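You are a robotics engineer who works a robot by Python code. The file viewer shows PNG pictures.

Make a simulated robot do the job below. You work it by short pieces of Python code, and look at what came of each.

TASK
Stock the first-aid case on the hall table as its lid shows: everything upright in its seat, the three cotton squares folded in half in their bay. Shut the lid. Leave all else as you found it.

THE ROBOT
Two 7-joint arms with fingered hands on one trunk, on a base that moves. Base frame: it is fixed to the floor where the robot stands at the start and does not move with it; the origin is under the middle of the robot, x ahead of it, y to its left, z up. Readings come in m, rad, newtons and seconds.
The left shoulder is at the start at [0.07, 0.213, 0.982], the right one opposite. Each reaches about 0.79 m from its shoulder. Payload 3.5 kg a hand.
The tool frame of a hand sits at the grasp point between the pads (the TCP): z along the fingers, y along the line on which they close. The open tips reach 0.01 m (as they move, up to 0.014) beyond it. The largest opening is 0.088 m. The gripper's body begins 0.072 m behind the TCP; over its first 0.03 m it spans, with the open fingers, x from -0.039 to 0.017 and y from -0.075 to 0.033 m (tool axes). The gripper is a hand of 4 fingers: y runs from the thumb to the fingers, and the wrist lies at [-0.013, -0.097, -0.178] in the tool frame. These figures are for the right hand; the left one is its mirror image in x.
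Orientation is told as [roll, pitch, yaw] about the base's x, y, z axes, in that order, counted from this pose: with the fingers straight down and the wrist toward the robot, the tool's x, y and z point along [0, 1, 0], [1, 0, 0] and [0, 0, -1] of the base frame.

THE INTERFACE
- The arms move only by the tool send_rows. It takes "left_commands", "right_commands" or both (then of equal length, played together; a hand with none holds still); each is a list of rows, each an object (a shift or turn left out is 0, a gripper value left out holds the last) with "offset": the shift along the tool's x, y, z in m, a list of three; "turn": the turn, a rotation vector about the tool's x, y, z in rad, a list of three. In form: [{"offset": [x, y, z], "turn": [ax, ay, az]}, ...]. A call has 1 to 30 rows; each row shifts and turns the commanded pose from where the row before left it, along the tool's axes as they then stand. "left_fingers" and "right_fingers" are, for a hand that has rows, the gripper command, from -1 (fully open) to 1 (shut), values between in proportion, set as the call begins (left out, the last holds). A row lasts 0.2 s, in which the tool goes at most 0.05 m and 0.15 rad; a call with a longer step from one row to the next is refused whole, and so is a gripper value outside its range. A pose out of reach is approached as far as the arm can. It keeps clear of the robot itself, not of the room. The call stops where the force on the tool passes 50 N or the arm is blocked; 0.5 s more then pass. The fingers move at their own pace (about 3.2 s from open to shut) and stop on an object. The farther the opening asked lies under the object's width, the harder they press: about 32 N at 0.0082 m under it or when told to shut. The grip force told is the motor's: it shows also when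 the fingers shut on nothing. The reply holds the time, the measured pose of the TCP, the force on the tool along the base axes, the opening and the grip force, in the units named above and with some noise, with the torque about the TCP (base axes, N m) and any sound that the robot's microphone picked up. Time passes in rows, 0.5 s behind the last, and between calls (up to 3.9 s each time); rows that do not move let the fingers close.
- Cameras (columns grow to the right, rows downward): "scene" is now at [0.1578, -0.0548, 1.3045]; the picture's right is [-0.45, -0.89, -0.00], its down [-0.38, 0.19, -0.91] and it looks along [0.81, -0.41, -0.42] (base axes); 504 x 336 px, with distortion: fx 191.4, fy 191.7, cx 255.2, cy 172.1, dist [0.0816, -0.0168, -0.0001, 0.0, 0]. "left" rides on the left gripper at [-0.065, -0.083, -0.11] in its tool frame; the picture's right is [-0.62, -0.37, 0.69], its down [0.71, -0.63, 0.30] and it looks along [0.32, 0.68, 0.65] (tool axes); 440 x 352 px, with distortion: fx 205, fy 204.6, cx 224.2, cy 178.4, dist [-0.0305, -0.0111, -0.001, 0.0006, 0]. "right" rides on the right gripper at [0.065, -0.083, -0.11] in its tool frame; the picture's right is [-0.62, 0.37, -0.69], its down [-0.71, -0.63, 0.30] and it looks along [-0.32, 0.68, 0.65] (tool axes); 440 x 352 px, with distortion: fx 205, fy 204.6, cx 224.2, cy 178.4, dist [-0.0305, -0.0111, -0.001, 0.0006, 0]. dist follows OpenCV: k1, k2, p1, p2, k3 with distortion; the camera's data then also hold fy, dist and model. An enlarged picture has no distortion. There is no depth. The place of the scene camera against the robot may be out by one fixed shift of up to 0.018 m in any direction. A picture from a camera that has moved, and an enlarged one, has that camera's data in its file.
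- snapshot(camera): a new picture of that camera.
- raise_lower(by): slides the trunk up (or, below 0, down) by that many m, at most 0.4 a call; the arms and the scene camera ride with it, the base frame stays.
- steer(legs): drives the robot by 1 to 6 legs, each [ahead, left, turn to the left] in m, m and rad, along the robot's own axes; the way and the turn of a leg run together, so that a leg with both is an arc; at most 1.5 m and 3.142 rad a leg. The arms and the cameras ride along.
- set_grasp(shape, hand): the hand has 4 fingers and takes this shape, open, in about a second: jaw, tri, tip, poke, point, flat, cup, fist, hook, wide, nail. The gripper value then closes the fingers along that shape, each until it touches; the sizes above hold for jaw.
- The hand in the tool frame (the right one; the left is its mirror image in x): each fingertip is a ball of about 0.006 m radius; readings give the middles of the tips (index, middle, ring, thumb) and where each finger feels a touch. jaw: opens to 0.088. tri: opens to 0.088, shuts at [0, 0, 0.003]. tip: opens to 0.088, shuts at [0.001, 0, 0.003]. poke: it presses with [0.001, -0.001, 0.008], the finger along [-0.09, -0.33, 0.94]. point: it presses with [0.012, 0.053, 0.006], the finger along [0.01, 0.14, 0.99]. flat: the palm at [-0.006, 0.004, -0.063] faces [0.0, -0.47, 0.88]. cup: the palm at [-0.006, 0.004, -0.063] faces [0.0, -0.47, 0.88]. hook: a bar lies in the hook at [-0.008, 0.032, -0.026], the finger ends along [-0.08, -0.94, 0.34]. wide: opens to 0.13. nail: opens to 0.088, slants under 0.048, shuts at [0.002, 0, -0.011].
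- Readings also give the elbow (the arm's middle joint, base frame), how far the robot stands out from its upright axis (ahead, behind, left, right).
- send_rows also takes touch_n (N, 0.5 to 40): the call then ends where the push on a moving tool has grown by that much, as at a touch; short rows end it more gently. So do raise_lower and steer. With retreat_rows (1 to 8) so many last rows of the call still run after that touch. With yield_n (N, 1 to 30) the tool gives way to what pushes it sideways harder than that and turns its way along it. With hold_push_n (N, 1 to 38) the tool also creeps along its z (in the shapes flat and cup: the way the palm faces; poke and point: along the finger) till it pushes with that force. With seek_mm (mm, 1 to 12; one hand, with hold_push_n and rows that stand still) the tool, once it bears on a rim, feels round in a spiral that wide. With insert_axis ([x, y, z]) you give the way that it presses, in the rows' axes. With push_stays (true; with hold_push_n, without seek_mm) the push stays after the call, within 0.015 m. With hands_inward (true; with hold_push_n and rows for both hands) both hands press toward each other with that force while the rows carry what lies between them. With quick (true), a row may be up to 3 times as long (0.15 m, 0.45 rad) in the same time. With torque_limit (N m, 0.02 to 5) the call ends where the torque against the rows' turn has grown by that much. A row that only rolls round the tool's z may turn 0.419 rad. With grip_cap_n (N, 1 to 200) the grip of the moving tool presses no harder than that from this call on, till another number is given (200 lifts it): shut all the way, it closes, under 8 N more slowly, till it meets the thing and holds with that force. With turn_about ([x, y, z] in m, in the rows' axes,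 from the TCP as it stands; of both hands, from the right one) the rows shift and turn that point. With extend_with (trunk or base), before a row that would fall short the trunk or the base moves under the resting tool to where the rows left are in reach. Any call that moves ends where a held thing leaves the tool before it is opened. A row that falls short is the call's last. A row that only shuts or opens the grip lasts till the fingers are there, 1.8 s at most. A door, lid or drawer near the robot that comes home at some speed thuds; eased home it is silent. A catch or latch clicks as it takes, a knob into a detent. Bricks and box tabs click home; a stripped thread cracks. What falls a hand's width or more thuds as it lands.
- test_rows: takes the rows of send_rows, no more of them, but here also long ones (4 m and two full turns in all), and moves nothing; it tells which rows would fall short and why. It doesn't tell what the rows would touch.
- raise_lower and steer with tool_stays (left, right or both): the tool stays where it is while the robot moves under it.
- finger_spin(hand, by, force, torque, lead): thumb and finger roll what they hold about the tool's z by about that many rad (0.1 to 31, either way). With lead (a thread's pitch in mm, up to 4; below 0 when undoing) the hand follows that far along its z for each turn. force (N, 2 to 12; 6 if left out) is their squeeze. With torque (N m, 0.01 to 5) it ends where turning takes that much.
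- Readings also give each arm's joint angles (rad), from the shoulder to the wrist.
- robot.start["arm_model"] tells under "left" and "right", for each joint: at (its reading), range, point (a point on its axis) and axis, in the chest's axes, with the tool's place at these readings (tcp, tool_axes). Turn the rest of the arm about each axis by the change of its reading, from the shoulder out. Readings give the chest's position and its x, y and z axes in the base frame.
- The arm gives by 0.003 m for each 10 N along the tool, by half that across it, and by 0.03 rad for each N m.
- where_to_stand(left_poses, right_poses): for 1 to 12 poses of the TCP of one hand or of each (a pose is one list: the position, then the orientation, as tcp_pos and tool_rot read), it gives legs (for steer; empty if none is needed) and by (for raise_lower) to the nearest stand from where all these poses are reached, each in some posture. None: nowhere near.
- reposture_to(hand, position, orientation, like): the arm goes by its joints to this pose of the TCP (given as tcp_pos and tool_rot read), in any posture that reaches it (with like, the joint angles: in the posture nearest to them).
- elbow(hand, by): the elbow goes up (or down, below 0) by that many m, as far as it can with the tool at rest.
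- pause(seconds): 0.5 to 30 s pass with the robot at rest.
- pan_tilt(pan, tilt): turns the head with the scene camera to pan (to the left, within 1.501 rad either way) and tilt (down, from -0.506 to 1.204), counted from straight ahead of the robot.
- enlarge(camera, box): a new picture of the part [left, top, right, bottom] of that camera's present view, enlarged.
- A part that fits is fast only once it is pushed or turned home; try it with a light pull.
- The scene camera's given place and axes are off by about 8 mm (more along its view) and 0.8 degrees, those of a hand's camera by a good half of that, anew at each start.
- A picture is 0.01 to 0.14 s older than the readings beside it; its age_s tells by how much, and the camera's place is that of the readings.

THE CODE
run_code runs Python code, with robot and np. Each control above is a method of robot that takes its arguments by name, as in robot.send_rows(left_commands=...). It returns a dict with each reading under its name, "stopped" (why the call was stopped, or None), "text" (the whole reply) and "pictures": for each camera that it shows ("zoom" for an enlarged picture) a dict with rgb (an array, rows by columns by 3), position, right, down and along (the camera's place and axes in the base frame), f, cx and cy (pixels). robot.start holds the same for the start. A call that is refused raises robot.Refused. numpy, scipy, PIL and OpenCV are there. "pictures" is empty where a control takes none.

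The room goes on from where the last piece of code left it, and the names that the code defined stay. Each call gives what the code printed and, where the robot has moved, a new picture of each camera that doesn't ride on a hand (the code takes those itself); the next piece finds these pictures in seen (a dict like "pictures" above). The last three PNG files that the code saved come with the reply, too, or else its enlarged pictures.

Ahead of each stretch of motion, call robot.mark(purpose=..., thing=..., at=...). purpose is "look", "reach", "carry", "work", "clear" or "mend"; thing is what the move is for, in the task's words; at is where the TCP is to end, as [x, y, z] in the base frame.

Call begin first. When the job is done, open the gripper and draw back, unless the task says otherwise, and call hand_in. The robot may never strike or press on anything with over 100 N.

Request:
begin()

```text
The code runs in /workdir/runs/start0.
time: 0.0
left_tcp_pos: [0.5078, -0.0054, 1.1753]
left_tool_rot: [0.001, 0.009, 0.006]
left_contact_force: [0.0, 0.0, 0.0]
left_moment: [0.0, 0.0, 0.0]
left_width: 0.0877
left_grasp_force: 0.0
left_shape: jaw
left_fingertips: [[-0.0047, 0.0494, 0.0019], [0.0091, 0.0503, 0.0038], [0.0222, 0.0498, 0.0006], [0.0001, -0.051, 0.0017]]
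left_joint angles: [2.836, -0.314, 0.489, 0.84, 0.792, -1.25, -0.229]
left_elbow: [0.178, 0.1089, 1.238]
right_tcp_pos: [0.326, -0.3801, 1.0936]
right_tool_rot: [0.004, 0.004, -0.009]
right_contact_force: [0.0, 0.0, 0.0]
right_moment: [0.0, 0.0, 0.0]
right_width: 0.0877
right_grasp_force: 0.1
right_shape: jaw
right_fingertips: [[0.0048, 0.0498, 0.0015], [-0.0084, 0.0497, 0.0032], [-0.0222, 0.0496, 0.0004], [0.0, -0.0503, 0.0008]]
right_joint angles: [2.962, -0.248, -1.449, 1.841, -1.428, -0.714, -0.024]
right_elbow: [0.1261, -0.1691, 1.27]
trunk travel left (down, up): [-0.545, 0.295]
robot x, y, heading: [0.0016, 0.0018, 0.003]
stands out: [0.57, 0.26, 0.28, 0.42]
chest position: [0.0019, -0.0012, 0.982]
chest axes: [[1.0, 0.0, -0.002], [0.0, 1.0, 0.0011], [0.002, -0.0011, 1.0]]
head pan, tilt: [-0.469, 0.436]
at 0 s; pictures: scene
```

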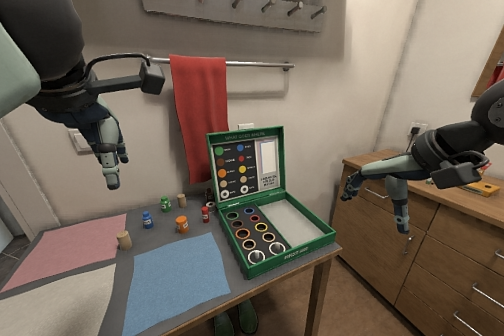

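```python
print(robot.start.keys())
print({k:v for k,v in robot.start['pictures']['scene'].items() if k!='rgb'})
print(robot.start['arm_model'])
from PIL import Image
r=robot.enlarge(camera='scene',box=[195,120,295,205])
Image.fromarray(r['pictures']['zoom']['rgb']).save('z1.png')
print({k:v for k,v in r['pictures']['zoom'].items() if k!='rgb'})
r=robot.enlarge(camera='scene',box=[205,185,345,285])
Image.fromarray(r['pictures']['zoom']['rgb']).save('z2.png')
r=robot.enlarge(camera='scene',box=[105,175,225,260])
Image.fromarray(r['pictures']['zoom']['rgb']).save('z3.png')
print(r['text'])
```

```text
dict_keys(['stopped', 'text', 'time', 'left_tcp_pos', 'left_tool_rot', 'left_contact_force', 'left_moment', 'left_width', 'left_grasp_force', 'left_shape', 'left_fingertips', 'left_joint angles', 'left_elbow', 'right_tcp_pos', 'right_tool_rot', 'right_contact_force', 'right_moment', 'right_width', 'right_grasp_force', 'right_shape', 'right_fingertips', 'right_joint angles', 'right_elbow', 'trunk travel left (down, up)', 'robot x, y, heading', 'stands out', 'chest position', 'chest axes', 'head pan, tilt', 'pictures', 'arm_model'])
{'position': array([ 0.1578, -0.0548,  1.3045]), 'right': array([-4.521e-01, -8.920e-01, -1.000e-04]), 'down': array([-0.3786,  0.192 , -0.9054]), 'along': array([ 0.8077, -0.4093, -0.4245]), 'f': 191.4, 'cx': 255.2, 'cy': 172.1, 'fy': 191.7, 'dist': array([ 0.0816, -0.0168, -0.0001,  0.    ,  0.    ]), 'model': 'radial', 'age_s': 0.04}
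{'left': {'at': [2.83581, -0.31346, 0.48869, 0.83898, 0.7922, -1.24983, -0.22846], 'range': [[-1.15192, 2.96706], [-0.40143, 2.56563], [-2.56563, 2.56563], [0.03491, 2.51327], [-1.46608, 1.46608], [-2.00713, 2.00713], [-3.00197, 3.00197]], 'point': [[0.068, 0.1465, 0.0001], [0.068, 0.214, 0.0001], [0.0932, 0.1868, 0.0804], [0.1751, 0.1104, 0.2564], [0.3397, -0.0068, 0.3519], [0.4068, 0.0091, 0.3737], [0.4397, 0.0093, 0.3296]], 'axis': [[0.0, -1.0, 0.0011], [-0.9542, 0.0003, 0.2992], [-0.2846, 0.3073, -0.9081], [0.5294, 0.8401, 0.1184], [-0.3224, 0.0701, 0.944], [0.187, -0.9729, 0.1361], [-0.5986, -0.003, 0.801]], 'slides': [False, False, False, False, False, False, False], 'tcp': [0.5031, -0.003, 0.1955], 'tool_axes': [[-0.0057, 1.0, -0.0005], [1.0, 0.0057, -0.004], [-0.004, -0.0005, -1.0]]}, 'right': {'at': [2.96252, -0.24714, -1.44862, 1.8422, -1.4282, -0.71367, -0.02478], 'range': [[-1.15192, 2.96706], [-0.40143, 2.56563], [-2.56563, 2.56563], [0.03491, 2.51327], [-1.46608, 1.46608], [-2.00713, 2.00713], [-3.00197, 3.00197]], 'point': [[0.068, -0.1443, 0.0005], [0.068, -0.2118, 0.0005], [0.0832, -0.19, 0.085], [0.1231, -0.1671, 0.2884], [0.1538, -0.3877, 0.3067], [0.2245, -0.3895, 0.2916], [0.2576, -0.3898, 0.2477]], 'axis': [[0.0, -1.0, 0.0011], [0.9844, -0.0002, -0.1761], [0.1707, 0.2456, 0.9542], [0.9718, 0.118, -0.2043], [-0.2081, 0.0212, -0.9779], [-0.0282, -0.9995, -0.0157], [0.6028, -0.0045, -0.7979]], 'slides': [False, False, False, False, False, False, False], 'tcp': [0.3217, -0.3776, 0.1139], 'tool_axes': [[0.0084, 1.0, 0.0007], [1.0, -0.0084, 0.0013], [0.0013, 0.0007, -1.0]]}}
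{'position': array([ 0.1578, -0.0548,  1.3045]), 'right': array([-4.521e-01, -8.920e-01, -1.000e-04]), 'down': array([-0.3786,  0.192 , -0.9054]), 'along': array([ 0.8077, -0.4093, -0.4245]), 'f': 752.1, 'cx': 291.2, 'cy': 203.0, 'age_s': 0.04}
3.97 times; it has an f, cx and cy of its own
at 0 s; pictures: z1.png, z2.png, z3.png
```

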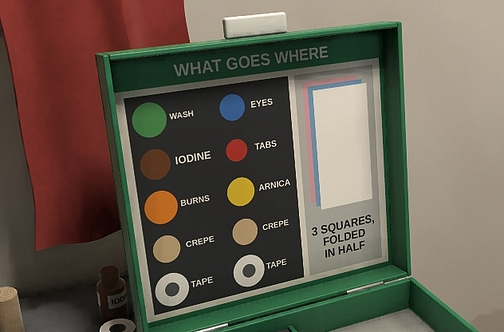

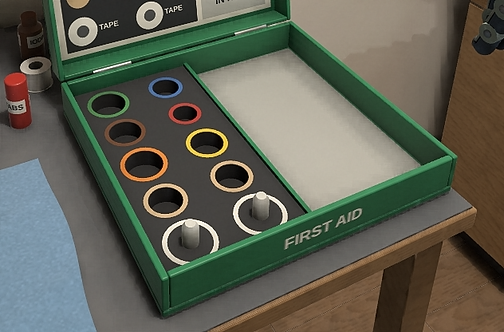

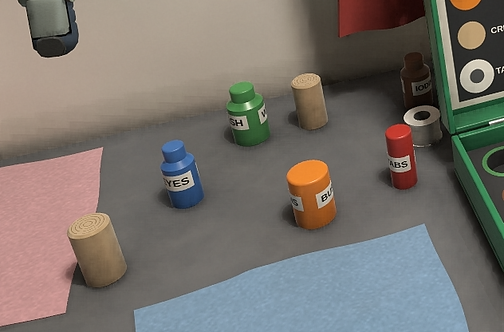

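```python
import cv2, pickle
def save(p,name,scale=2):
    im=Image.fromarray(p['rgb'])
    if scale!=1: im=im.resize((int(im.width*scale),int(im.height*scale)),Image.LANCZOS)
    im.save(name)
P={}
P['s0']=robot.start['pictures']['scene']
r=robot.enlarge(camera='scene',box=[170,170,240,230]); P['z0a']=r['pictures']['zoom']; save(P['z0a'],'z1.png')
robot.mark(purpose='look',thing='hall table',at=[0.5078,-0.0054,1.1753])
r=robot.pan_tilt(pan=0.0,tilt=0.75)
print(r['text'])
r=robot.snapshot(camera='scene'); P['s1']=r['pictures']['scene']; save(P['s1'],'s1.png')
r=robot.snapshot(camera='left'); P['l1']=r['pictures']['left']; save(P['l1'],'l1.png')
```

```text
time: 1.3
left_tcp_pos: [0.5081, -0.0056, 1.1754]
left_tool_rot: [0.003, 0.009, 0.006]
left_contact_force: [0.1, 0.0, -0.5]
left_moment: [0.0, -0.02, -0.01]
left_width: 0.0877
left_grasp_force: 0.0
left_shape: jaw
left_fingertips: [[-0.0047, 0.0494, 0.0019], [0.0091, 0.0503, 0.0038], [0.0222, 0.0498, 0.0006], [0.0001, -0.051, 0.0017]]
left_joint angles: [2.833, -0.316, 0.483, 0.833, 0.789, -1.255, -0.229]
left_elbow: [0.178, 0.108, 1.238]
right_tcp_pos: [0.3262, -0.38, 1.0939]
right_tool_rot: [0.004, 0.004, -0.009]
right_contact_force: [0.0, 0.0, -0.2]
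right_moment: [0.01, -0.01, 0.0]
right_width: 0.0877
right_grasp_force: 0.1
right_shape: jaw
right_fingertips: [[0.0048, 0.0498, 0.0015], [-0.0084, 0.0497, 0.0032], [-0.0222, 0.0496, 0.0004], [0.0, -0.0503, 0.0008]]
right_joint angles: [2.964, -0.246, -1.447, 1.84, -1.429, -0.716, -0.021]
right_elbow: [0.1261, -0.1691, 1.27]
trunk travel left (down, up): [-0.545, 0.295]
robot x, y, heading: [0.0016, 0.0018, 0.003]
stands out: [0.57, 0.26, 0.28, 0.42]
chest position: [0.0019, -0.0012, 0.982]
chest axes: [[1.0, 0.0, -0.002], [0.0, 1.0, 0.0011], [0.002, -0.0011, 1.0]]
head pan, tilt: [-0.002, 0.75]
at 1 s; pictures: scene, z1.png, s1.png, l1.png
```

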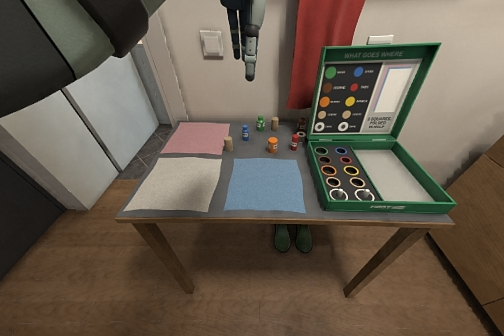

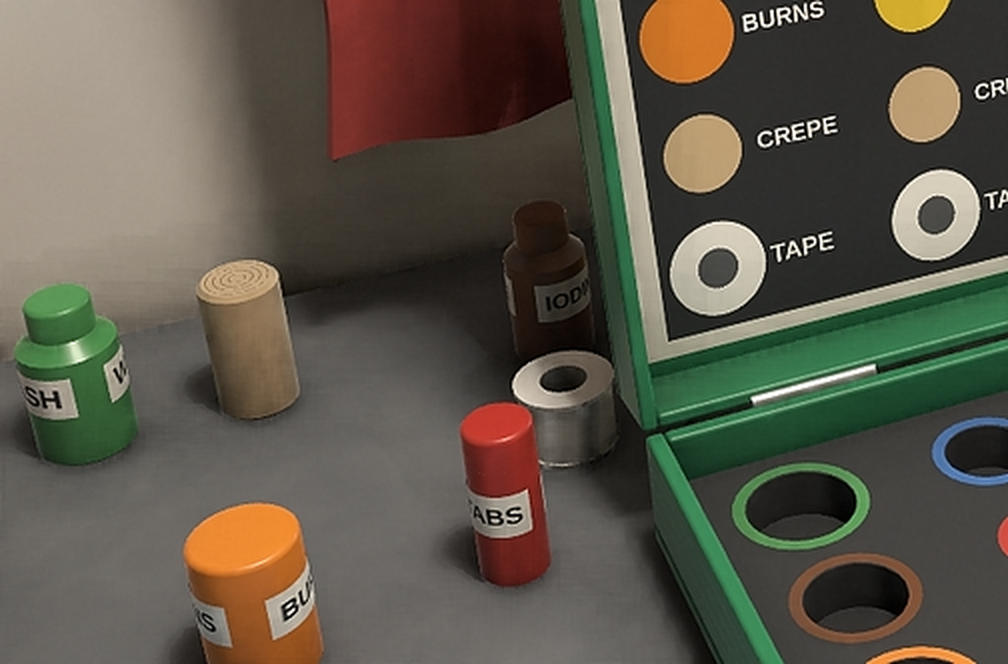

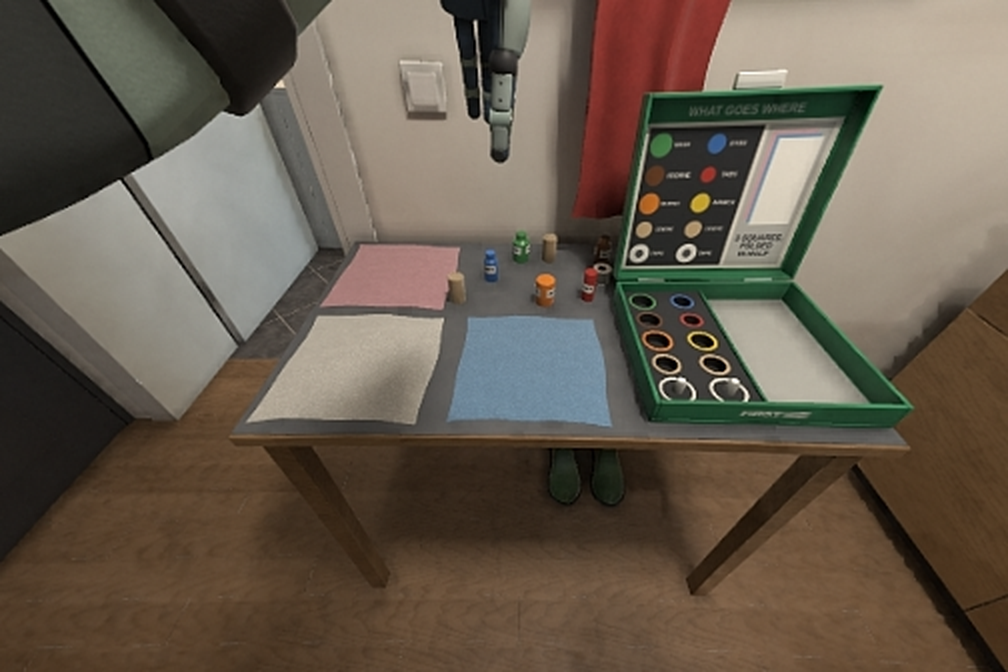

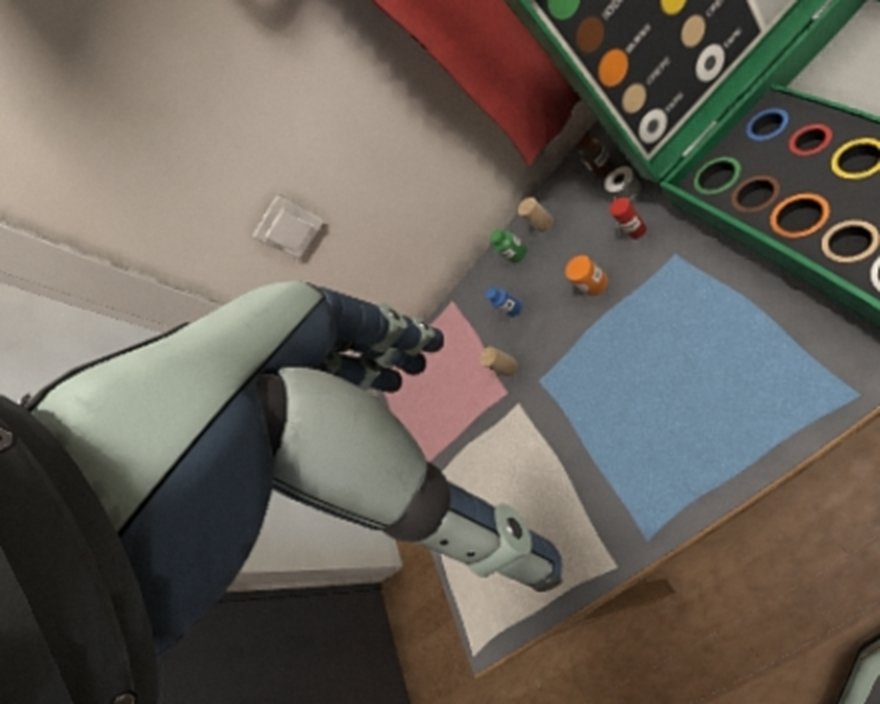

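```python
r=robot.snapshot(camera='right'); P['r1']=r['pictures']['right']; save(P['r1'],'r1.png')
r=robot.enlarge(camera='left',box=[270,45,350,125]); P['l1a']=r['pictures']['zoom']; save(P['l1a'],'z1.png')
r=robot.enlarge(camera='scene',box=[215,100,325,170]); P['s1a']=r['pictures']['zoom']; save(P['s1a'],'z2.png')
for k in ['s1','l1','r1']:
    print(k,{a:v for a,v in P[k].items() if a!='rgb'})
```

```text
s1 {'position': array([ 0.1563, -0.0015,  1.2694]), 'right': array([-0.0012, -1.    , -0.0011]), 'down': array([-0.6832,  0.0016, -0.7303]), 'along': array([ 7.303e-01, -1.000e-04, -6.832e-01]), 'f': 191.4, 'cx': 255.2, 'cy': 172.1, 'fy': 191.7, 'dist': array([ 0.0816, -0.0168, -0.0001,  0.    ,  0.    ]), 'model': 'radial', 'age_s': 0.023}
l1 {'position': array([ 0.4268, -0.0718,  1.2855]), 'right': array([-0.3716, -0.6204, -0.6907]), 'down': array([-0.6365,  0.7118, -0.297 ]), 'along': array([ 0.676 ,  0.3292, -0.6594]), 'f': 205.0, 'cx': 224.2, 'cy': 178.4, 'fy': 204.6, 'dist': array([-0.0305, -0.0111, -0.001 ,  0.0006,  0.    ]), 'model': 'radial', 'age_s': 0.047}
r1 {'position': array([ 0.2447, -0.3145,  1.2039]), 'right': array([ 0.3657, -0.6254,  0.6894]), 'down': array([-0.6375, -0.7079, -0.304 ]), 'along': array([ 0.6781, -0.3284, -0.6576]), 'f': 205.0, 'cx': 224.2, 'cy': 178.4, 'fy': 204.6, 'dist': array([-0.0305, -0.0111, -0.001 ,  0.0006,  0.    ]), 'model': 'radial', 'age_s': 0.035}
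at 1 s; pictures: r1.png, z1.png, z2.png
```

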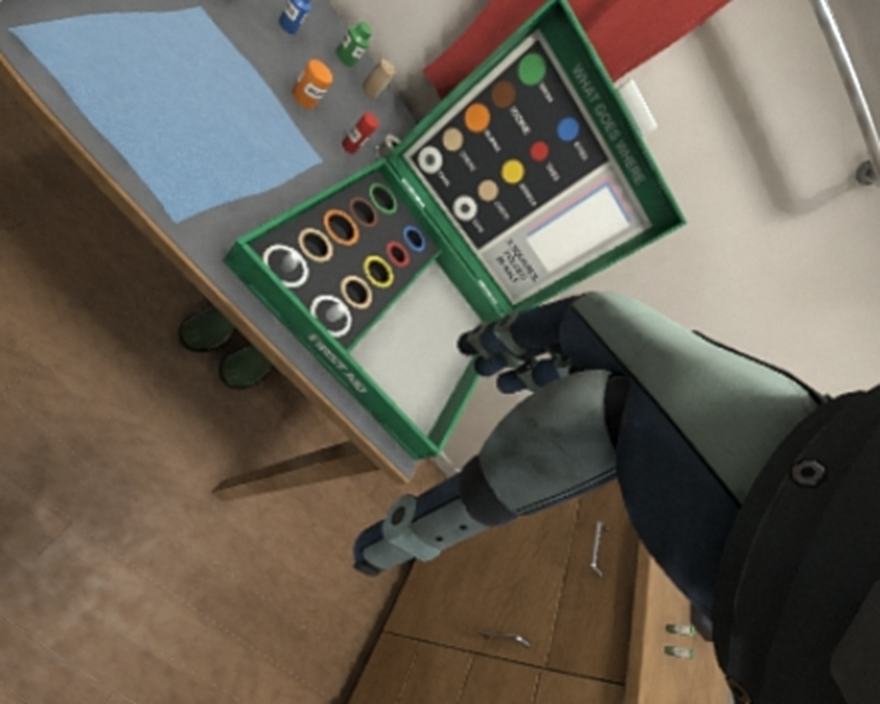

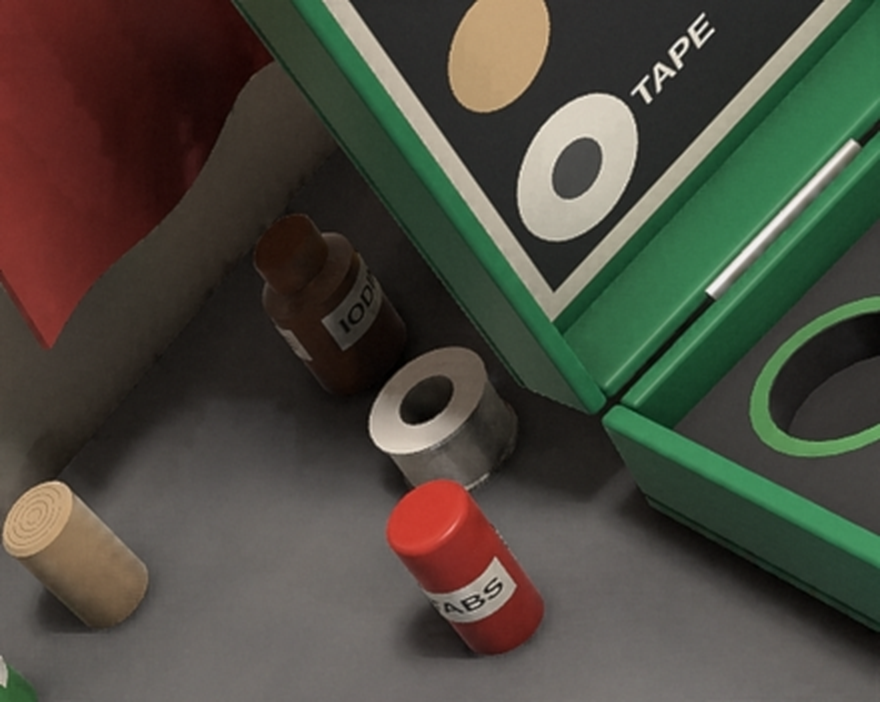

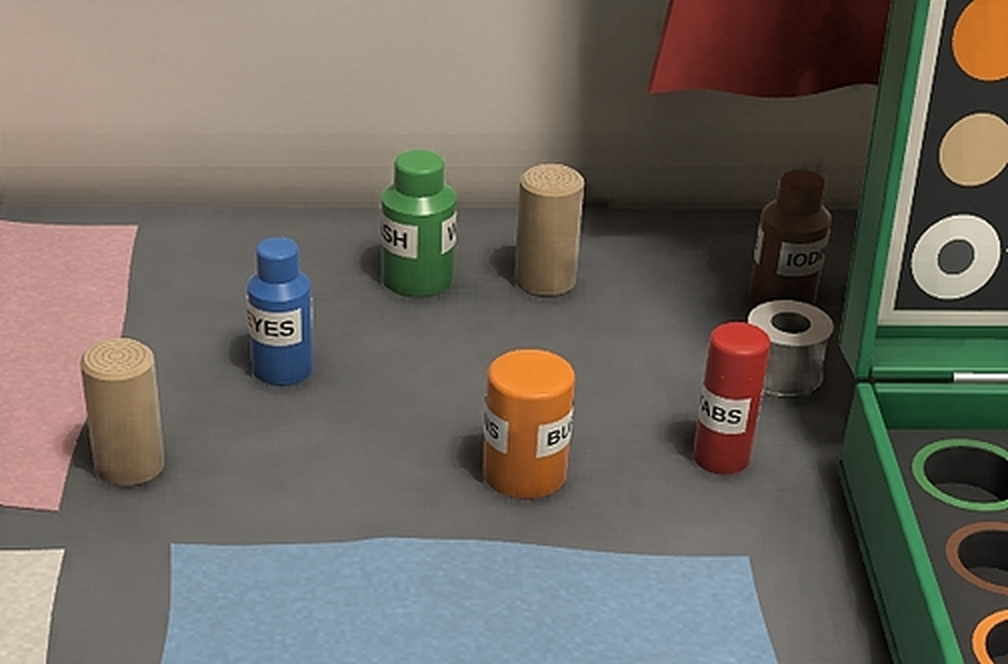

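```python
from scipy.spatial.transform import Rotation as Rot
def ray(p,u,v):
    fy=p.get('fy',p['f'])
    if 'dist' in p and p['dist'] is not None and np.any(p['dist']):
        K=np.array([[p['f'],0,p['cx']],[0,fy,p['cy']],[0,0,1.]])
        xy=cv2.undistortPointsIter(np.array([[[u,v]]],float),K,np.array(p['dist'],float),None,None,(cv2.TERM_CRITERIA_COUNT|cv2.TERM_CRITERIA_EPS,50,1e-9))[0,0]
    else:
        xy=np.array([(u-p['cx'])/p['f'],(v-p['cy'])/fy])
    d=np.array(p['along'])+xy[0]*np.array(p['right'])+xy[1]*np.array(p['down'])
    return np.array(p['position'],float),d/np.linalg.norm(d)
def onz(p,u,v,z):
    o,d=ray(p,u,v); return o+d*(z-o[2])/d[2]
def proj(p,X):
    X=np.atleast_2d(X)-np.array(p['position'])
    c=np.stack([X@p['right'],X@p['down'],X@p['along']],1)
    x=c[:,0]/c[:,2]; y=c[:,1]/c[:,2]
    if 'dist' in p and p['dist'] is not None:
        k1,k2,p1,p2,k3=p['dist']; r2=x*x+y*y; k=1+k1*r2+k2*r2**2+k3*r2**3
        x,y=x*k+2*p1*x*y+p2*(r2+2*x*x), y*k+p1*(r2+2*y*y)+2*p2*x*y
    return np.stack([x*p['f']+p['cx'],y*p.get('fy',p['f'])+p['cy']],1)
def tri(obs):
    A=np.zeros((3,3));b=np.zeros(3);rs=[]
    for p,u,v in obs:
        o,d=ray(p,u,v);M=np.eye(3)-np.outer(d,d);A+=M;b+=M@o;rs.append((o,M))
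    X=np.linalg.solve(A,b)
    return X,[float(np.linalg.norm(M@(X-o))) for o,M in rs]
np.set_printoptions(precision=4,suppress=True,linewidth=160)
# from 2x pictures
def h(k,u,v): return (P[k],(u+0.5)/2-0.5,(v+0.5)/2-0.5)
print('blue FL',tri([h('s1',447,419),h('l1',648,541),h('r1',10,28)]))
print('blue FR',tri([h('s1',612,426),h('l1',860,396),h('r1',177,222)]))
print('blue BR',tri([h('s1',595,320),h('l1',677,254),h('r1',322,160)]))
print('blue BL',tri([h('s1',469,318),h('l1',539,381),h('r1',201,7)]))
print('lid TL',tri([h('s1',645,92),h('r1',560,0)]))
print('lid TR',tri([h('s1',882,87),h('r1',686,222)]))
print('case FR',tri([h('s1',914,408),h('r1',436,455)]))
print('case FL',tri([h('s1',652,405),h('r1',241,240)]))
r=robot.enlarge(camera='scene',box=[295,125,465,230]); P['s1b']=r['pictures']['zoom']; save(P['s1b'],'z1.png')
r=robot.enlarge(camera='scene',box=[110,110,320,230]); P['s1c']=r['pictures']['zoom']; save(P['s1c'],'z2.png')
r=robot.enlarge(camera='scene',box=[295,25,455,145]); P['s1d']=r['pictures']['zoom']; save(P['s1d'],'z3.png')
```

```text
blue FL (array([0.5308, 0.0939, 0.755 ]), [0.0084304977239402, 0.009874028562568594, 0.012216219684582037])
blue FR (array([ 0.5156, -0.1657,  0.76  ]), [0.004909259460743225, 0.006448519897427449, 0.00920414333958854])
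blue BR (array([ 0.7737, -0.1811,  0.7597]), [0.00476565881934078, 0.005651764680520458, 0.005798831421171959])
blue BL (array([0.7999, 0.0826, 0.7457]), [0.00617494596384279, 0.00835723298549161, 0.009788192968918188])
lid TL (array([ 0.9828, -0.2415,  1.1068]), [0.006390879010932084, 0.006390879010932131])
lid TR (array([ 0.9117, -0.5912,  1.1168]), [0.004133233064109804, 0.004133233064109401])
case FR (array([ 0.5072, -0.5586,  0.82  ]), [0.00015358045818260045, 0.0001535804581824097])
case FL (array([ 0.5454, -0.2253,  0.7821]), [0.006164022574977196, 0.006164022574977069])
at 1 s; pictures: z1.png, z2.png, z3.png
```

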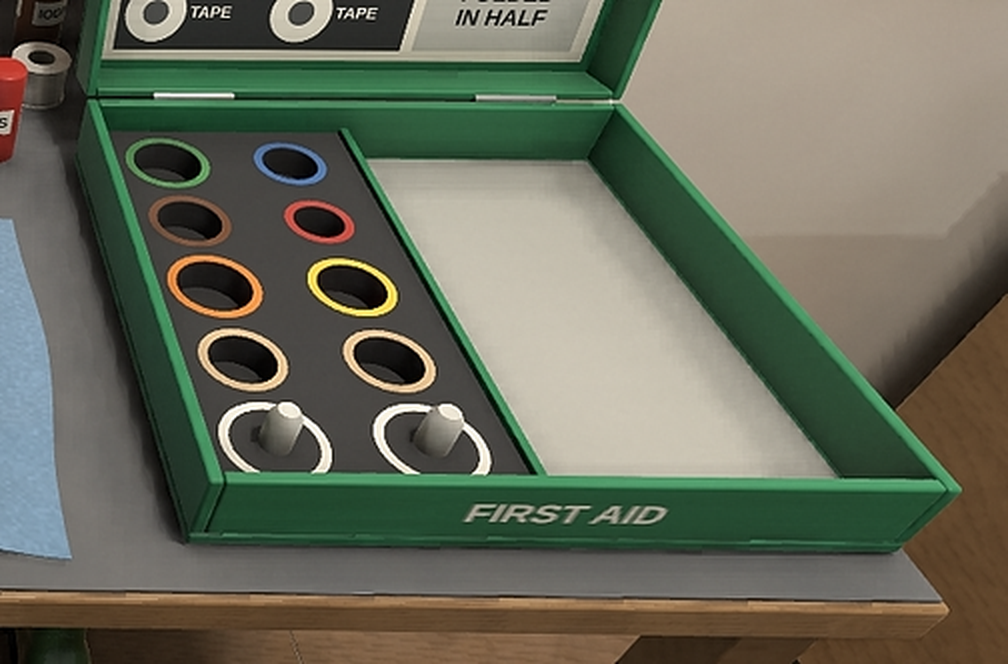

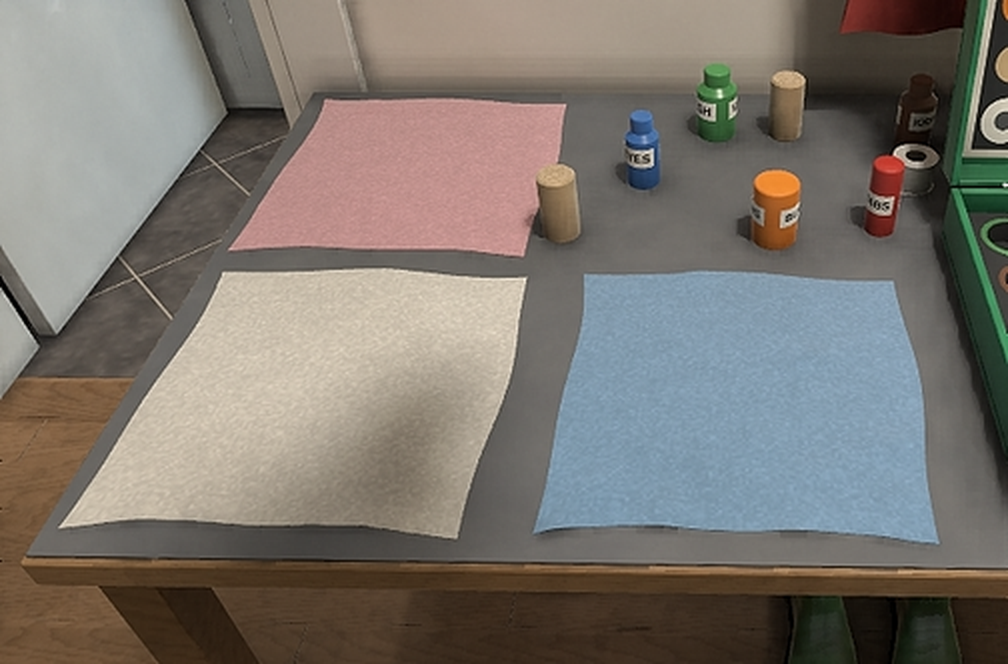

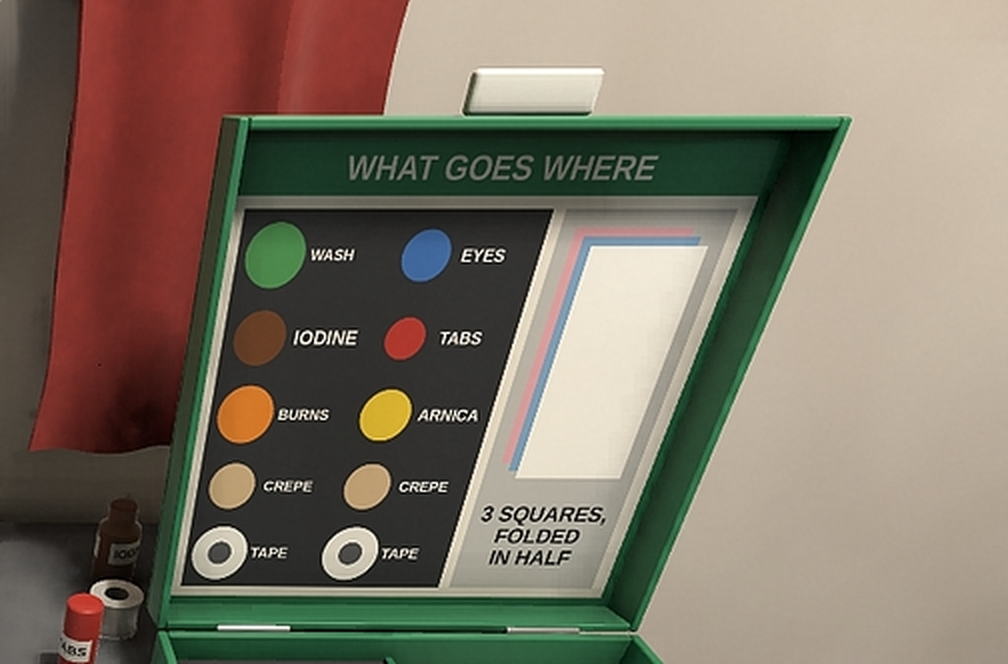

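```python
import time
SIZE={'scene':(504,336),'left':(440,352),'right':(440,352)}
def snap(cam):
    r=robot.snapshot(camera=cam); p=r['pictures'][cam]; p['cam']=cam; p['st']={k:v for k,v in r.items() if k not in('pictures','text')}
    return p
def zoom(base,X,k=6):
    cam=base['cam'];W,H=SIZE[cam]
    u,v=proj(base,X)[0]; w,hh=W/k,H/k
    l=min(max(u-w/2,0),W-w);t=min(max(v-hh/2,0),H-hh)
    r=robot.enlarge(camera=cam,box=[int(round(l)),int(round(t)),int(round(l+w)),int(round(t+hh))])
    p=r['pictures']['zoom'];p['cam']=cam; p['st']=base.get('st')
    return p
def ortho(p,x0,x1,y0,y1,z,res=0.0005):
    # picture: up=+x, right=-y
    xs=np.arange(x1,x0,-res);ys=np.arange(y1,y0,-res)
    XX,YY=np.meshgrid(xs,ys,indexing='ij')
    pts=np.stack([XX.ravel(),YY.ravel(),np.full(XX.size,z)],1)
    uv=proj(p,pts).astype(np.float32).reshape(*XX.shape,2)
    return cv2.remap(p['rgb'],uv[...,0],uv[...,1],cv2.INTER_CUBIC)
t=time.time()
B={c:snap(c) for c in SIZE}
Z={}
for c in SIZE:
    Z[c]=zoom(B[c],[0.68,-0.31,0.785],k=3.3 if c!='scene' else 4)
print(time.time()-t)
for c in SIZE: print(c,{a:v for a,v in Z[c].items() if a not in('rgb','st')})
Image.fromarray(np.hstack([ortho(Z[c],0.5,0.88,-0.42,-0.2,0.785) for c in SIZE])).save('o.png')
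```

```text
2.592545986175537
scene {'position': array([ 0.1563, -0.0015,  1.2694]), 'right': array([-0.0012, -1.    , -0.0011]), 'down': array([-0.6832,  0.0016, -0.7303]), 'along': array([ 0.7303, -0.0001, -0.6832]), 'f': 760.7, 'cx': -69.8, 'cy': 170.2, 'age_s': 0.023, 'cam': 'scene'}
left {'position': array([ 0.4268, -0.0718,  1.2855]), 'right': array([-0.3716, -0.6204, -0.6907]), 'down': array([-0.6365,  0.7118, -0.297 ]), 'along': array([ 0.676 ,  0.3292, -0.6594]), 'f': 582.2, 'cx': -236.3, 'cy': 435.4, 'age_s': 0.047, 'cam': 'left'}
right {'position': array([ 0.2447, -0.3145,  1.2039]), 'right': array([ 0.3657, -0.6254,  0.6894]), 'down': array([-0.6375, -0.7079, -0.304 ]), 'along': array([ 0.6781, -0.3284, -0.6576]), 'f': 655.3, 'cx': 376.7, 'cy': 354.8, 'age_s': 0.035, 'cam': 'right'}
at 1 s; pictures: o.png
```

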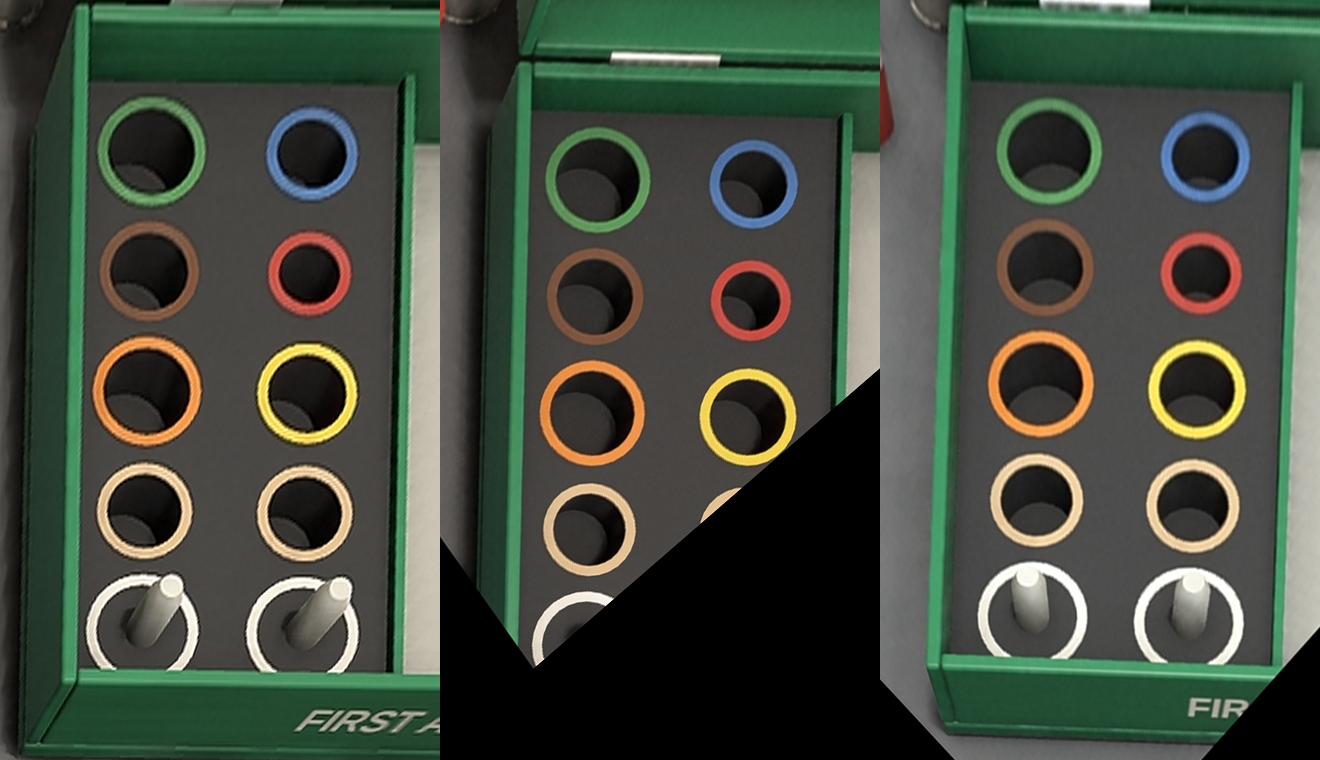

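```python
from scipy.ndimage import map_coordinates
from scipy.optimize import least_squares
def sample(p,pts):
    uv=proj(p,pts); im=p['rgb'].astype(float)
    ok=(uv[:,0]>1)&(uv[:,1]>1)&(uv[:,0]<im.shape[1]-2)&(uv[:,1]<im.shape[0]-2)
    return np.stack([map_coordinates(im[...,c],[uv[:,1],uv[:,0]],order=1,mode='nearest') for c in range(3)],1),ok
def fitcirc(p,C,r,e1=np.array([1,0,0.]),e2=np.array([0,1,0.]),win=0.004,sign=-1,it=4,fixr=False,arc=None):
    # edge where brightness falls (sign -1) going outward; sign 0: any colour change
    C=np.array(C,float)
    for k in range(it):
        w=win if k==0 else max(win*0.55**k,0.0012)
        an=np.linspace(0,2*np.pi,72,endpoint=False) if arc is None else np.linspace(arc[0],arc[1],60)
        rr=r+np.linspace(-w,w,41)
        D=np.cos(an)[:,None]*e1+np.sin(an)[:,None]*e2
        pts=C+D[:,None,:]*rr[None,:,None]
        col,ok=sample(p,pts.reshape(-1,3));col=col.reshape(len(an),41,3);ok=ok.reshape(len(an),41).all(1)
        from scipy.ndimage import gaussian_filter1d
        col=gaussian_filter1d(col,max(0.0003/(2*w/40),0.7),axis=1,mode='nearest')
        g=np.gradient(col,axis=1)
        s=np.linalg.norm(g,axis=2) if sign==0 else sign*g.sum(2)
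        i=s.argmax(1); ok&=(i>0)&(i<40)
        if ok.sum()<12: return None
        e=np.stack([np.cos(an),np.sin(an)],1)*rr[i][:,None]; e=e[ok]
        f=least_squares(lambda q:np.hypot(*(e-q[:2]).T)-(r if fixr else q[2]),[0,0,r],loss='cauchy',f_scale=0.0004)
        C=C+f.x[0]*e1+f.x[1]*e2; r=r if fixr else f.x[2]
    return C,r,float(np.median(abs(f.fun))),int((abs(f.fun)<0.0006).sum())
names=['wash','eyes','iodine','tabs','burns','arnica','crepeL','crepeR','tapeL','tapeR']
init={'scene':[(152,151),(312,153),(149,271),(310,273),(147,391),(307,391),(145,511),(305,513),(143,630),(302,633)],
'left':[(157,179),(313,184),(155,296),(311,300),(152,413),(308,417),(149,530),(305,533),None,None],
'right':[(169,151),(325,157),(165,268),(321,274),(161,384),(317,390),(157,500),(313,506),(152,616),(309,622)]}
rad=[0.0265,0.0225,0.0245,0.0205,0.0265,0.0245,0.0235,0.0235,0.0275,0.0275]
OBS=[]  # (pic, name, u, v, sigma px)
for c in SIZE:
    for n,q,r0 in zip(names,init[c],rad):
        if q is None or (c=='left' and n=='crepeR'): continue
        C=[0.88-q[1]*0.0005,-0.2-q[0]*0.0005,0.785]
        p=zoom(B[c],C,6)
        f=fitcirc(p,C,r0,win=0.003)
        print(c,n,f)
        if f and f[3]>30: OBS.append((p,'ring_'+n,*proj(p,f[0])[0],0.5))
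```

```text
scene wash (array([ 0.8043, -0.2757,  0.785 ]), np.float64(0.02687078006369013), 9.108600176496034e-05, 72)
scene eyes (array([ 0.8031, -0.3558,  0.785 ]), np.float64(0.02264232630314235), 0.00010961054909433207, 72)
scene iodine (array([ 0.7444, -0.2745,  0.785 ]), np.float64(0.024748568111403548), 7.016874964872917e-05, 72)
scene tabs (array([ 0.7431, -0.3546,  0.785 ]), np.float64(0.020499799082718987), 9.012277600381306e-05, 72)
scene burns (array([ 0.6844, -0.2733,  0.785 ]), np.float64(0.02688309529108831), 0.00011608861123209128, 72)
scene arnica (array([ 0.6833, -0.3535,  0.785 ]), np.float64(0.024793398074531455), 6.180596829371936e-05, 72)
scene crepeL (array([ 0.6246, -0.2722,  0.785 ]), np.float64(0.02368180703619835), 6.219583032313937e-05, 72)
scene crepeR (array([ 0.6233, -0.3523,  0.785 ]), np.float64(0.023700268292149263), 6.408098086442722e-05, 72)
scene tapeL (array([ 0.5649, -0.271 ,  0.785 ]), np.float64(0.02790356921898661), 0.00011297983365229913, 62)
scene tapeR (array([ 0.5636, -0.3511,  0.785 ]), np.float64(0.027919081993351153), 0.00011572269767708317, 62)
left wash (array([ 0.79  , -0.2787,  0.785 ]), np.float64(0.026124907191005825), 5.7792065180216345e-05, 72)
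left eyes (array([ 0.7879, -0.3564,  0.785 ]), np.float64(0.021970071569484613), 5.808460364869518e-05, 72)
left iodine (array([ 0.7318, -0.2773,  0.785 ]), np.float64(0.02402758769663794), 5.797942946893231e-05, 72)
left tabs (array([ 0.7298, -0.3551,  0.785 ]), np.float64(0.019909171716714948), 4.02485683043477e-06, 72)
left burns (array([ 0.6735, -0.2758,  0.785 ]), np.float64(0.026149726537980048), 5.782103654380748e-05, 72)
left arnica (array([ 0.6715, -0.3537,  0.785 ]), np.float64(0.02405811185776767), 5.7639980896851545e-05, 61)
left crepeL (array([ 0.6153, -0.2745,  0.785 ]), np.float64(0.023035777000747548), 5.58470468814444e-05, 72)
right wash (array([ 0.8047, -0.2846,  0.785 ]), np.float64(0.02617811277973258), 5.969835851923379e-05, 72)
right eyes (array([ 0.802 , -0.3628,  0.785 ]), np.float64(0.02206343762816902), 5.8870683378304395e-05, 72)
right iodine (array([ 0.7467, -0.2824,  0.785 ]), np.float64(0.024073720256500907), 6.19951128696429e-05, 72)
right tabs (array([ 0.7437, -0.3606,  0.785 ]), np.float64(0.019995088063014452), 5.9578092974748795e-05, 72)
right burns (array([ 0.6884, -0.2803,  0.785 ]), np.float64(0.026193013774605187), 5.525144884778975e-05, 72)
right arnica (array([ 0.6855, -0.3584,  0.785 ]), np.float64(0.02417811802388518), 5.553294864828369e-05, 72)
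right crepeL (array([ 0.6302, -0.2783,  0.785 ]), np.float64(0.023102015743165283), 5.604506790112679e-05, 72)
right crepeR (array([ 0.6273, -0.3564,  0.785 ]), np.float64(0.023125815073116743), 5.076089337157849e-05, 72)
right tapeL (array([ 0.5721, -0.2761,  0.785 ]), np.float64(0.027243777962216657), 6.191850721724151e-05, 65)
right tapeR (array([ 0.5693, -0.3542,  0.785 ]), np.float64(0.027198219165887137), 6.527704868183187e-05, 65)
at 1 s; pictures: 046_zoom.png, 047_zoom.png, 048_zoom.png
```

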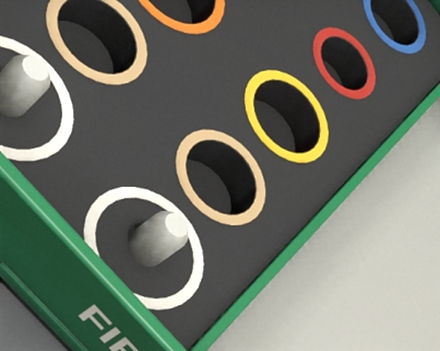

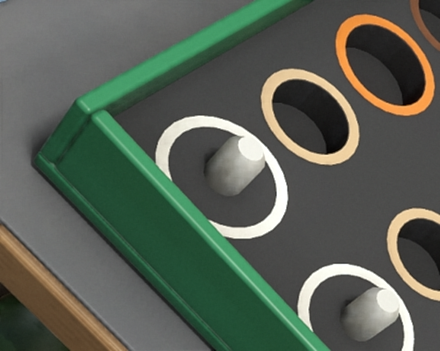

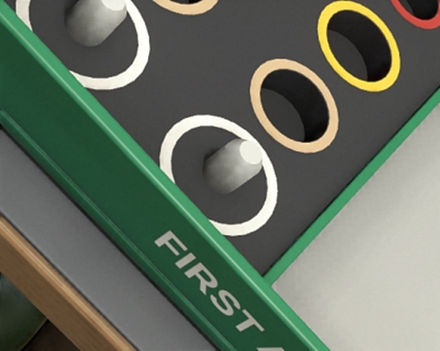

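```python
def hh(p,u,v): return (p,(u+0.5)/2-0.5,(v+0.5)/2-0.5)
S,L,R_=B['scene'],B['left'],B['right']
lidpts={'wash':[(S,661,145),(R_,532,69),(L,565,5)],'eyes':[(S,717,144),(R_,568,129)],'iodine':[(S,655,175),(R_,503,93),(L,590,35)],'tabs':[(S,708,174),(R_,540,151)],
'burns':[(S,649,203),(R_,477,117),(L,612,67)],'arnica':[(S,700,202),(R_,512,171)],'crepeL':[(S,644,229),(R_,453,139),(L,634,98)],'crepeR':[(S,693,229),(R_,488,190),(L,693,31)],
'tapeL':[(S,638,254),(R_,430,159),(L,653,126)],'tapeR':[(S,686,253),(R_,464,208),(L,711,62)]}
LX={k:tri([hh(*o) for o in v])[0] for k,v in lidpts.items()}
A=np.array(list(LX.values()));print(A)
e2=np.array([-0.03,-1,0]);e2/=np.linalg.norm(e2)
e1=LX['wash']-LX['tapeL'];e1-=e2*(e1@e2);e1/=np.linalg.norm(e1);print(e1)
nrm=np.cross(e1,e2)
def onplane(p,u,v,O,n):
    o,d=ray(p,u,v);return o+d*((O-o)@n)/(d@n)
for k,v in lidpts.items():
    for o in v:
        C=onplane(*hh(*o),LX[k],nrm)
        p=zoom(o[0],C,6)
        f=fitcirc(p,C,0.018,e1,e2,win=0.007)
        print(k,o[0]['cam'],f)
        if f and f[3]>40: OBS.append((p,'lid_'+k,*proj(p,f[0])[0],0.7))
tops={'wash':[(S,521,234),(L,498,238),(R_,364,28)],'eyes':[(S,490,253),(L,491,294)],'crepe1':[(S,456,274),(L,490,356)],'crepe2':[(S,550,237),(L,528,206),(R_,386,66)],
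'burns':[(S,545,279),(L,579,268),(R_,320,69)],'tabs':[(S,591,271),(L,620,207),(R_,371,120)],'iodine':[(S,606,238),(L,584,143)],'tape1':[(S,603,268),(L,618,178)]}
TX={}
for k,v in tops.items():
    TX[k],e=tri([hh(*o) for o in v]);print(k,TX[k],np.round(e,4))
Image.fromarray(np.zeros((8,8,3),np.uint8)).save('o.png')
```

```text
[[ 0.9213 -0.2807  1.0366]
 [ 0.9467 -0.3838  1.0337]
 [ 0.9105 -0.2804  0.9911]
 [ 0.9412 -0.3844  0.9834]
 [ 0.9054 -0.281   0.9417]
 [ 0.927  -0.3817  0.9345]
 [ 0.8941 -0.2806  0.894 ]
 [ 0.8875 -0.3746  0.8957]
 [ 0.8854 -0.2794  0.8444]
 [ 0.8769 -0.3735  0.8483]]
[ 0.1833 -0.0055  0.983 ]
wash scene (array([ 0.9229, -0.2748,  1.0442]), np.float64(0.019203273211443446), 4.928572012338761e-05, 72)
wash right (array([ 0.9212, -0.2875,  1.0374]), np.float64(0.01873920969450722), 4.086748534922781e-05, 72)
wash left (array([ 0.92  , -0.2859,  1.0306]), np.float64(0.019106081624755415), 1.7692563663355282e-05, 37)
eyes scene (array([ 0.9473, -0.3846,  1.037 ]), np.float64(0.01577105261055527), 5.594326158274432e-05, 72)
eyes right (array([ 0.9461, -0.3851,  1.0306]), np.float64(0.015565123832604477), 6.121037224241128e-05, 72)
iodine scene (array([ 0.9116, -0.2737,  0.9959]), np.float64(0.01716580801289699), 5.836732780884098e-05, 72)
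iodine right (array([ 0.9101, -0.2873,  0.9901]), np.float64(0.016787709292481103), 5.447327415970642e-05, 72)
iodine left (array([ 0.9089, -0.2843,  0.9831]), np.float64(0.017174407794000854), 6.0680536274761165e-05, 72)
tabs scene (array([ 0.9414, -0.3861,  0.9847]), np.float64(0.0136399846604401), 6.014127214959246e-05, 72)
tabs right (array([ 0.9405, -0.3851,  0.9795]), np.float64(0.013481210777243006), 5.7019102811127834e-05, 72)
burns scene (array([ 0.9063, -0.2748,  0.9456]), np.float64(0.01926262724788009), 7.118125976933627e-05, 72)
burns right (array([ 0.9051, -0.2868,  0.9411]), np.float64(0.01884951225502962), 6.0032579928676055e-05, 72)
burns left (array([ 0.9033, -0.2854,  0.9317]), np.float64(0.019319199921970495), 6.840184589777462e-05, 72)
arnica scene (array([ 0.9272, -0.3833,  0.9358]), np.float64(0.017766678784425595), 0.00011646325717776934, 72)
arnica right (array([ 0.9263, -0.3844,  0.9311]), np.float64(0.017575851071442914), 5.305552687789872e-05, 72)
crepeL scene (array([ 0.8949, -0.2738,  0.8976]), np.float64(0.01616802810148351), 6.213874745840918e-05, 72)
crepeL right (array([ 0.8939, -0.2865,  0.8942]), np.float64(0.01583668378850244), 5.557207608756533e-05, 72)
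crepeL left (array([ 0.8922, -0.2839,  0.8847]), np.float64(0.016172207237057826), 6.0632614453364625e-05, 72)
crepeR scene (array([ 0.8885, -0.3684,  0.9002]), np.float64(0.016075096162251574), 6.50821111283402e-05, 72)
crepeR right (array([ 0.8873, -0.3808,  0.8958]), np.float64(0.0157853568017956), 5.2719272288382496e-05, 72)
crepeR left (array([ 0.8859, -0.378 ,  0.8877]), np.float64(0.016038228245697752), 6.394261659637551e-05, 72)
tapeL scene (array([ 0.8864, -0.2737,  0.8484]), np.float64(0.020198205341633472), 6.384218456704539e-05, 72)
tapeL right (array([ 0.8856, -0.2863,  0.8461]), np.float64(0.01979345329618021), 4.235928416928408e-06, 72)
tapeL left (array([ 0.8836, -0.2834,  0.8353]), np.float64(0.020203282633621252), 6.126675859510593e-05, 72)
tapeR scene (array([ 0.8779, -0.3672,  0.8525]), np.float64(0.019983302465076937), 6.462968944516076e-05, 72)
tapeR right (array([ 0.8768, -0.3804,  0.849 ]), np.float64(0.01964209502249045), 5.796969332747502e-05, 72)
tapeR left (array([ 0.8754, -0.3764,  0.8405]), np.float64(0.01998123483935567), 6.257220358630092e-05, 72)
wash [ 1.032  -0.0352  0.8136] [0.0109 0.0107 0.007 ]
eyes [0.9206 0.0384 0.8302] [0.0069 0.0069]
crepe1 [0.8312 0.1029 0.8317] [0.0091 0.0091]
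crepe2 [ 1.024  -0.1065  0.8102] [0.0106 0.0089 0.0044]
burns [ 0.8443 -0.0828  0.8106] [0.0096 0.009  0.0068]
tabs [ 0.8557 -0.1794  0.8206] [0.0096 0.0084 0.0061]
iodine [ 0.9602 -0.2208  0.8468] [0.0036 0.0036]
tape1 [ 0.8972 -0.2107  0.8082] [0.0043 0.0043]
at 1 s; pictures: o.png
```

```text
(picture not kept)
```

```python
R0=np.array([[0,1,0],[1,0,0],[0,0,-1.]]).T
def RM(rpy): return Rot.from_euler('xyz',rpy).as_matrix()@R0
def RPY(M): return Rot.from_matrix(M@R0.T).as_euler('xyz')
def tips_world(st,h):
    return np.array(st[h+'_tcp_pos'])+np.array(st[h+'_fingertips'])@RM(st[h+'_tool_rot']).T
def draw_balls(p,X,r=0.006,sc=2):
    im=cv2.resize(p['rgb'],None,fx=sc,fy=sc,interpolation=cv2.INTER_CUBIC).copy()
    for x in X:
        d=x-p['position'];d/=np.linalg.norm(d);a=np.cross(d,[0.3,0.2,1]);a/=np.linalg.norm(a);b=np.cross(d,a)
        an=np.linspace(0,2*np.pi,40)
        uv=(proj(p,x+r*(np.cos(an)[:,None]*a+np.sin(an)[:,None]*b))+0.5)*sc-0.5
        for q in uv: cv2.circle(im,(int(round(q[0])),int(round(q[1]))),1,(255,0,0),-1)
    return im
print(B['left']['st'].keys())
ST=robot.start
st=B['left']['st']
print(st)
```

```text
dict_keys(['stopped', 'taken'])
{'stopped': None, 'taken': ''}
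at 1 s; pictures: none, as the robot has not moved
```

```python
ST=dict(robot.start); 
ST.update({'left_tcp_pos':[0.5081,-0.0056,1.1754],'left_tool_rot':[0.003,0.009,0.006],'right_tcp_pos':[0.3262,-0.38,1.0939],'right_tool_rot':[0.004,0.004,-0.009],
'left_joint angles':[2.833, -0.316, 0.483, 0.833, 0.789, -1.255, -0.229],'right_joint angles':[2.964, -0.246, -1.447, 1.84, -1.429, -0.716, -0.021]})
ST={k:v for k,v in ST.items() if k not in('pictures','arm_model')}
for p,*_ in OBS: p['st']=ST
for c in B: B[c]['st']=ST
for c in ['left','right']:
    M=RM(ST[c+'_tool_rot']);p=B[c]
    print(c,M.T@(p['position']-ST[c+'_tcp_pos']),M.T@p['right'],M.T@p['down'],M.T@p['along'])
ims=[];TIP={}
for c in ['left','right']:
    X=tips_world(ST,c);row=[]
    for j,x in enumerate([X[:3].mean(0),X[3]]):
        p=zoom(B[c],x,6);TIP[c,j]=p;row.append(draw_balls(p,X,sc=1.5))
    ims.append(np.hstack(row))
Image.fromarray(np.vstack(ims)).save('o.png')
X=tips_world(ST,'left');p=zoom(S,X[3]+[0.03,0,0.01],4);TIP['s']=p
Image.fromarray(draw_balls(p,X)).save('o2.png')
```

```text
left [-0.0654 -0.0827 -0.1096] [-0.6202 -0.3691  0.6922] [ 0.7147 -0.6295  0.3048] [0.3232 0.6839 0.6542]
right [ 0.0652 -0.0825 -0.1094] [-0.6193  0.3686 -0.6934] [-0.7148 -0.6299  0.3037] [-0.3249  0.6837  0.6536]
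at 1 s; pictures: o.png, o2.png
```

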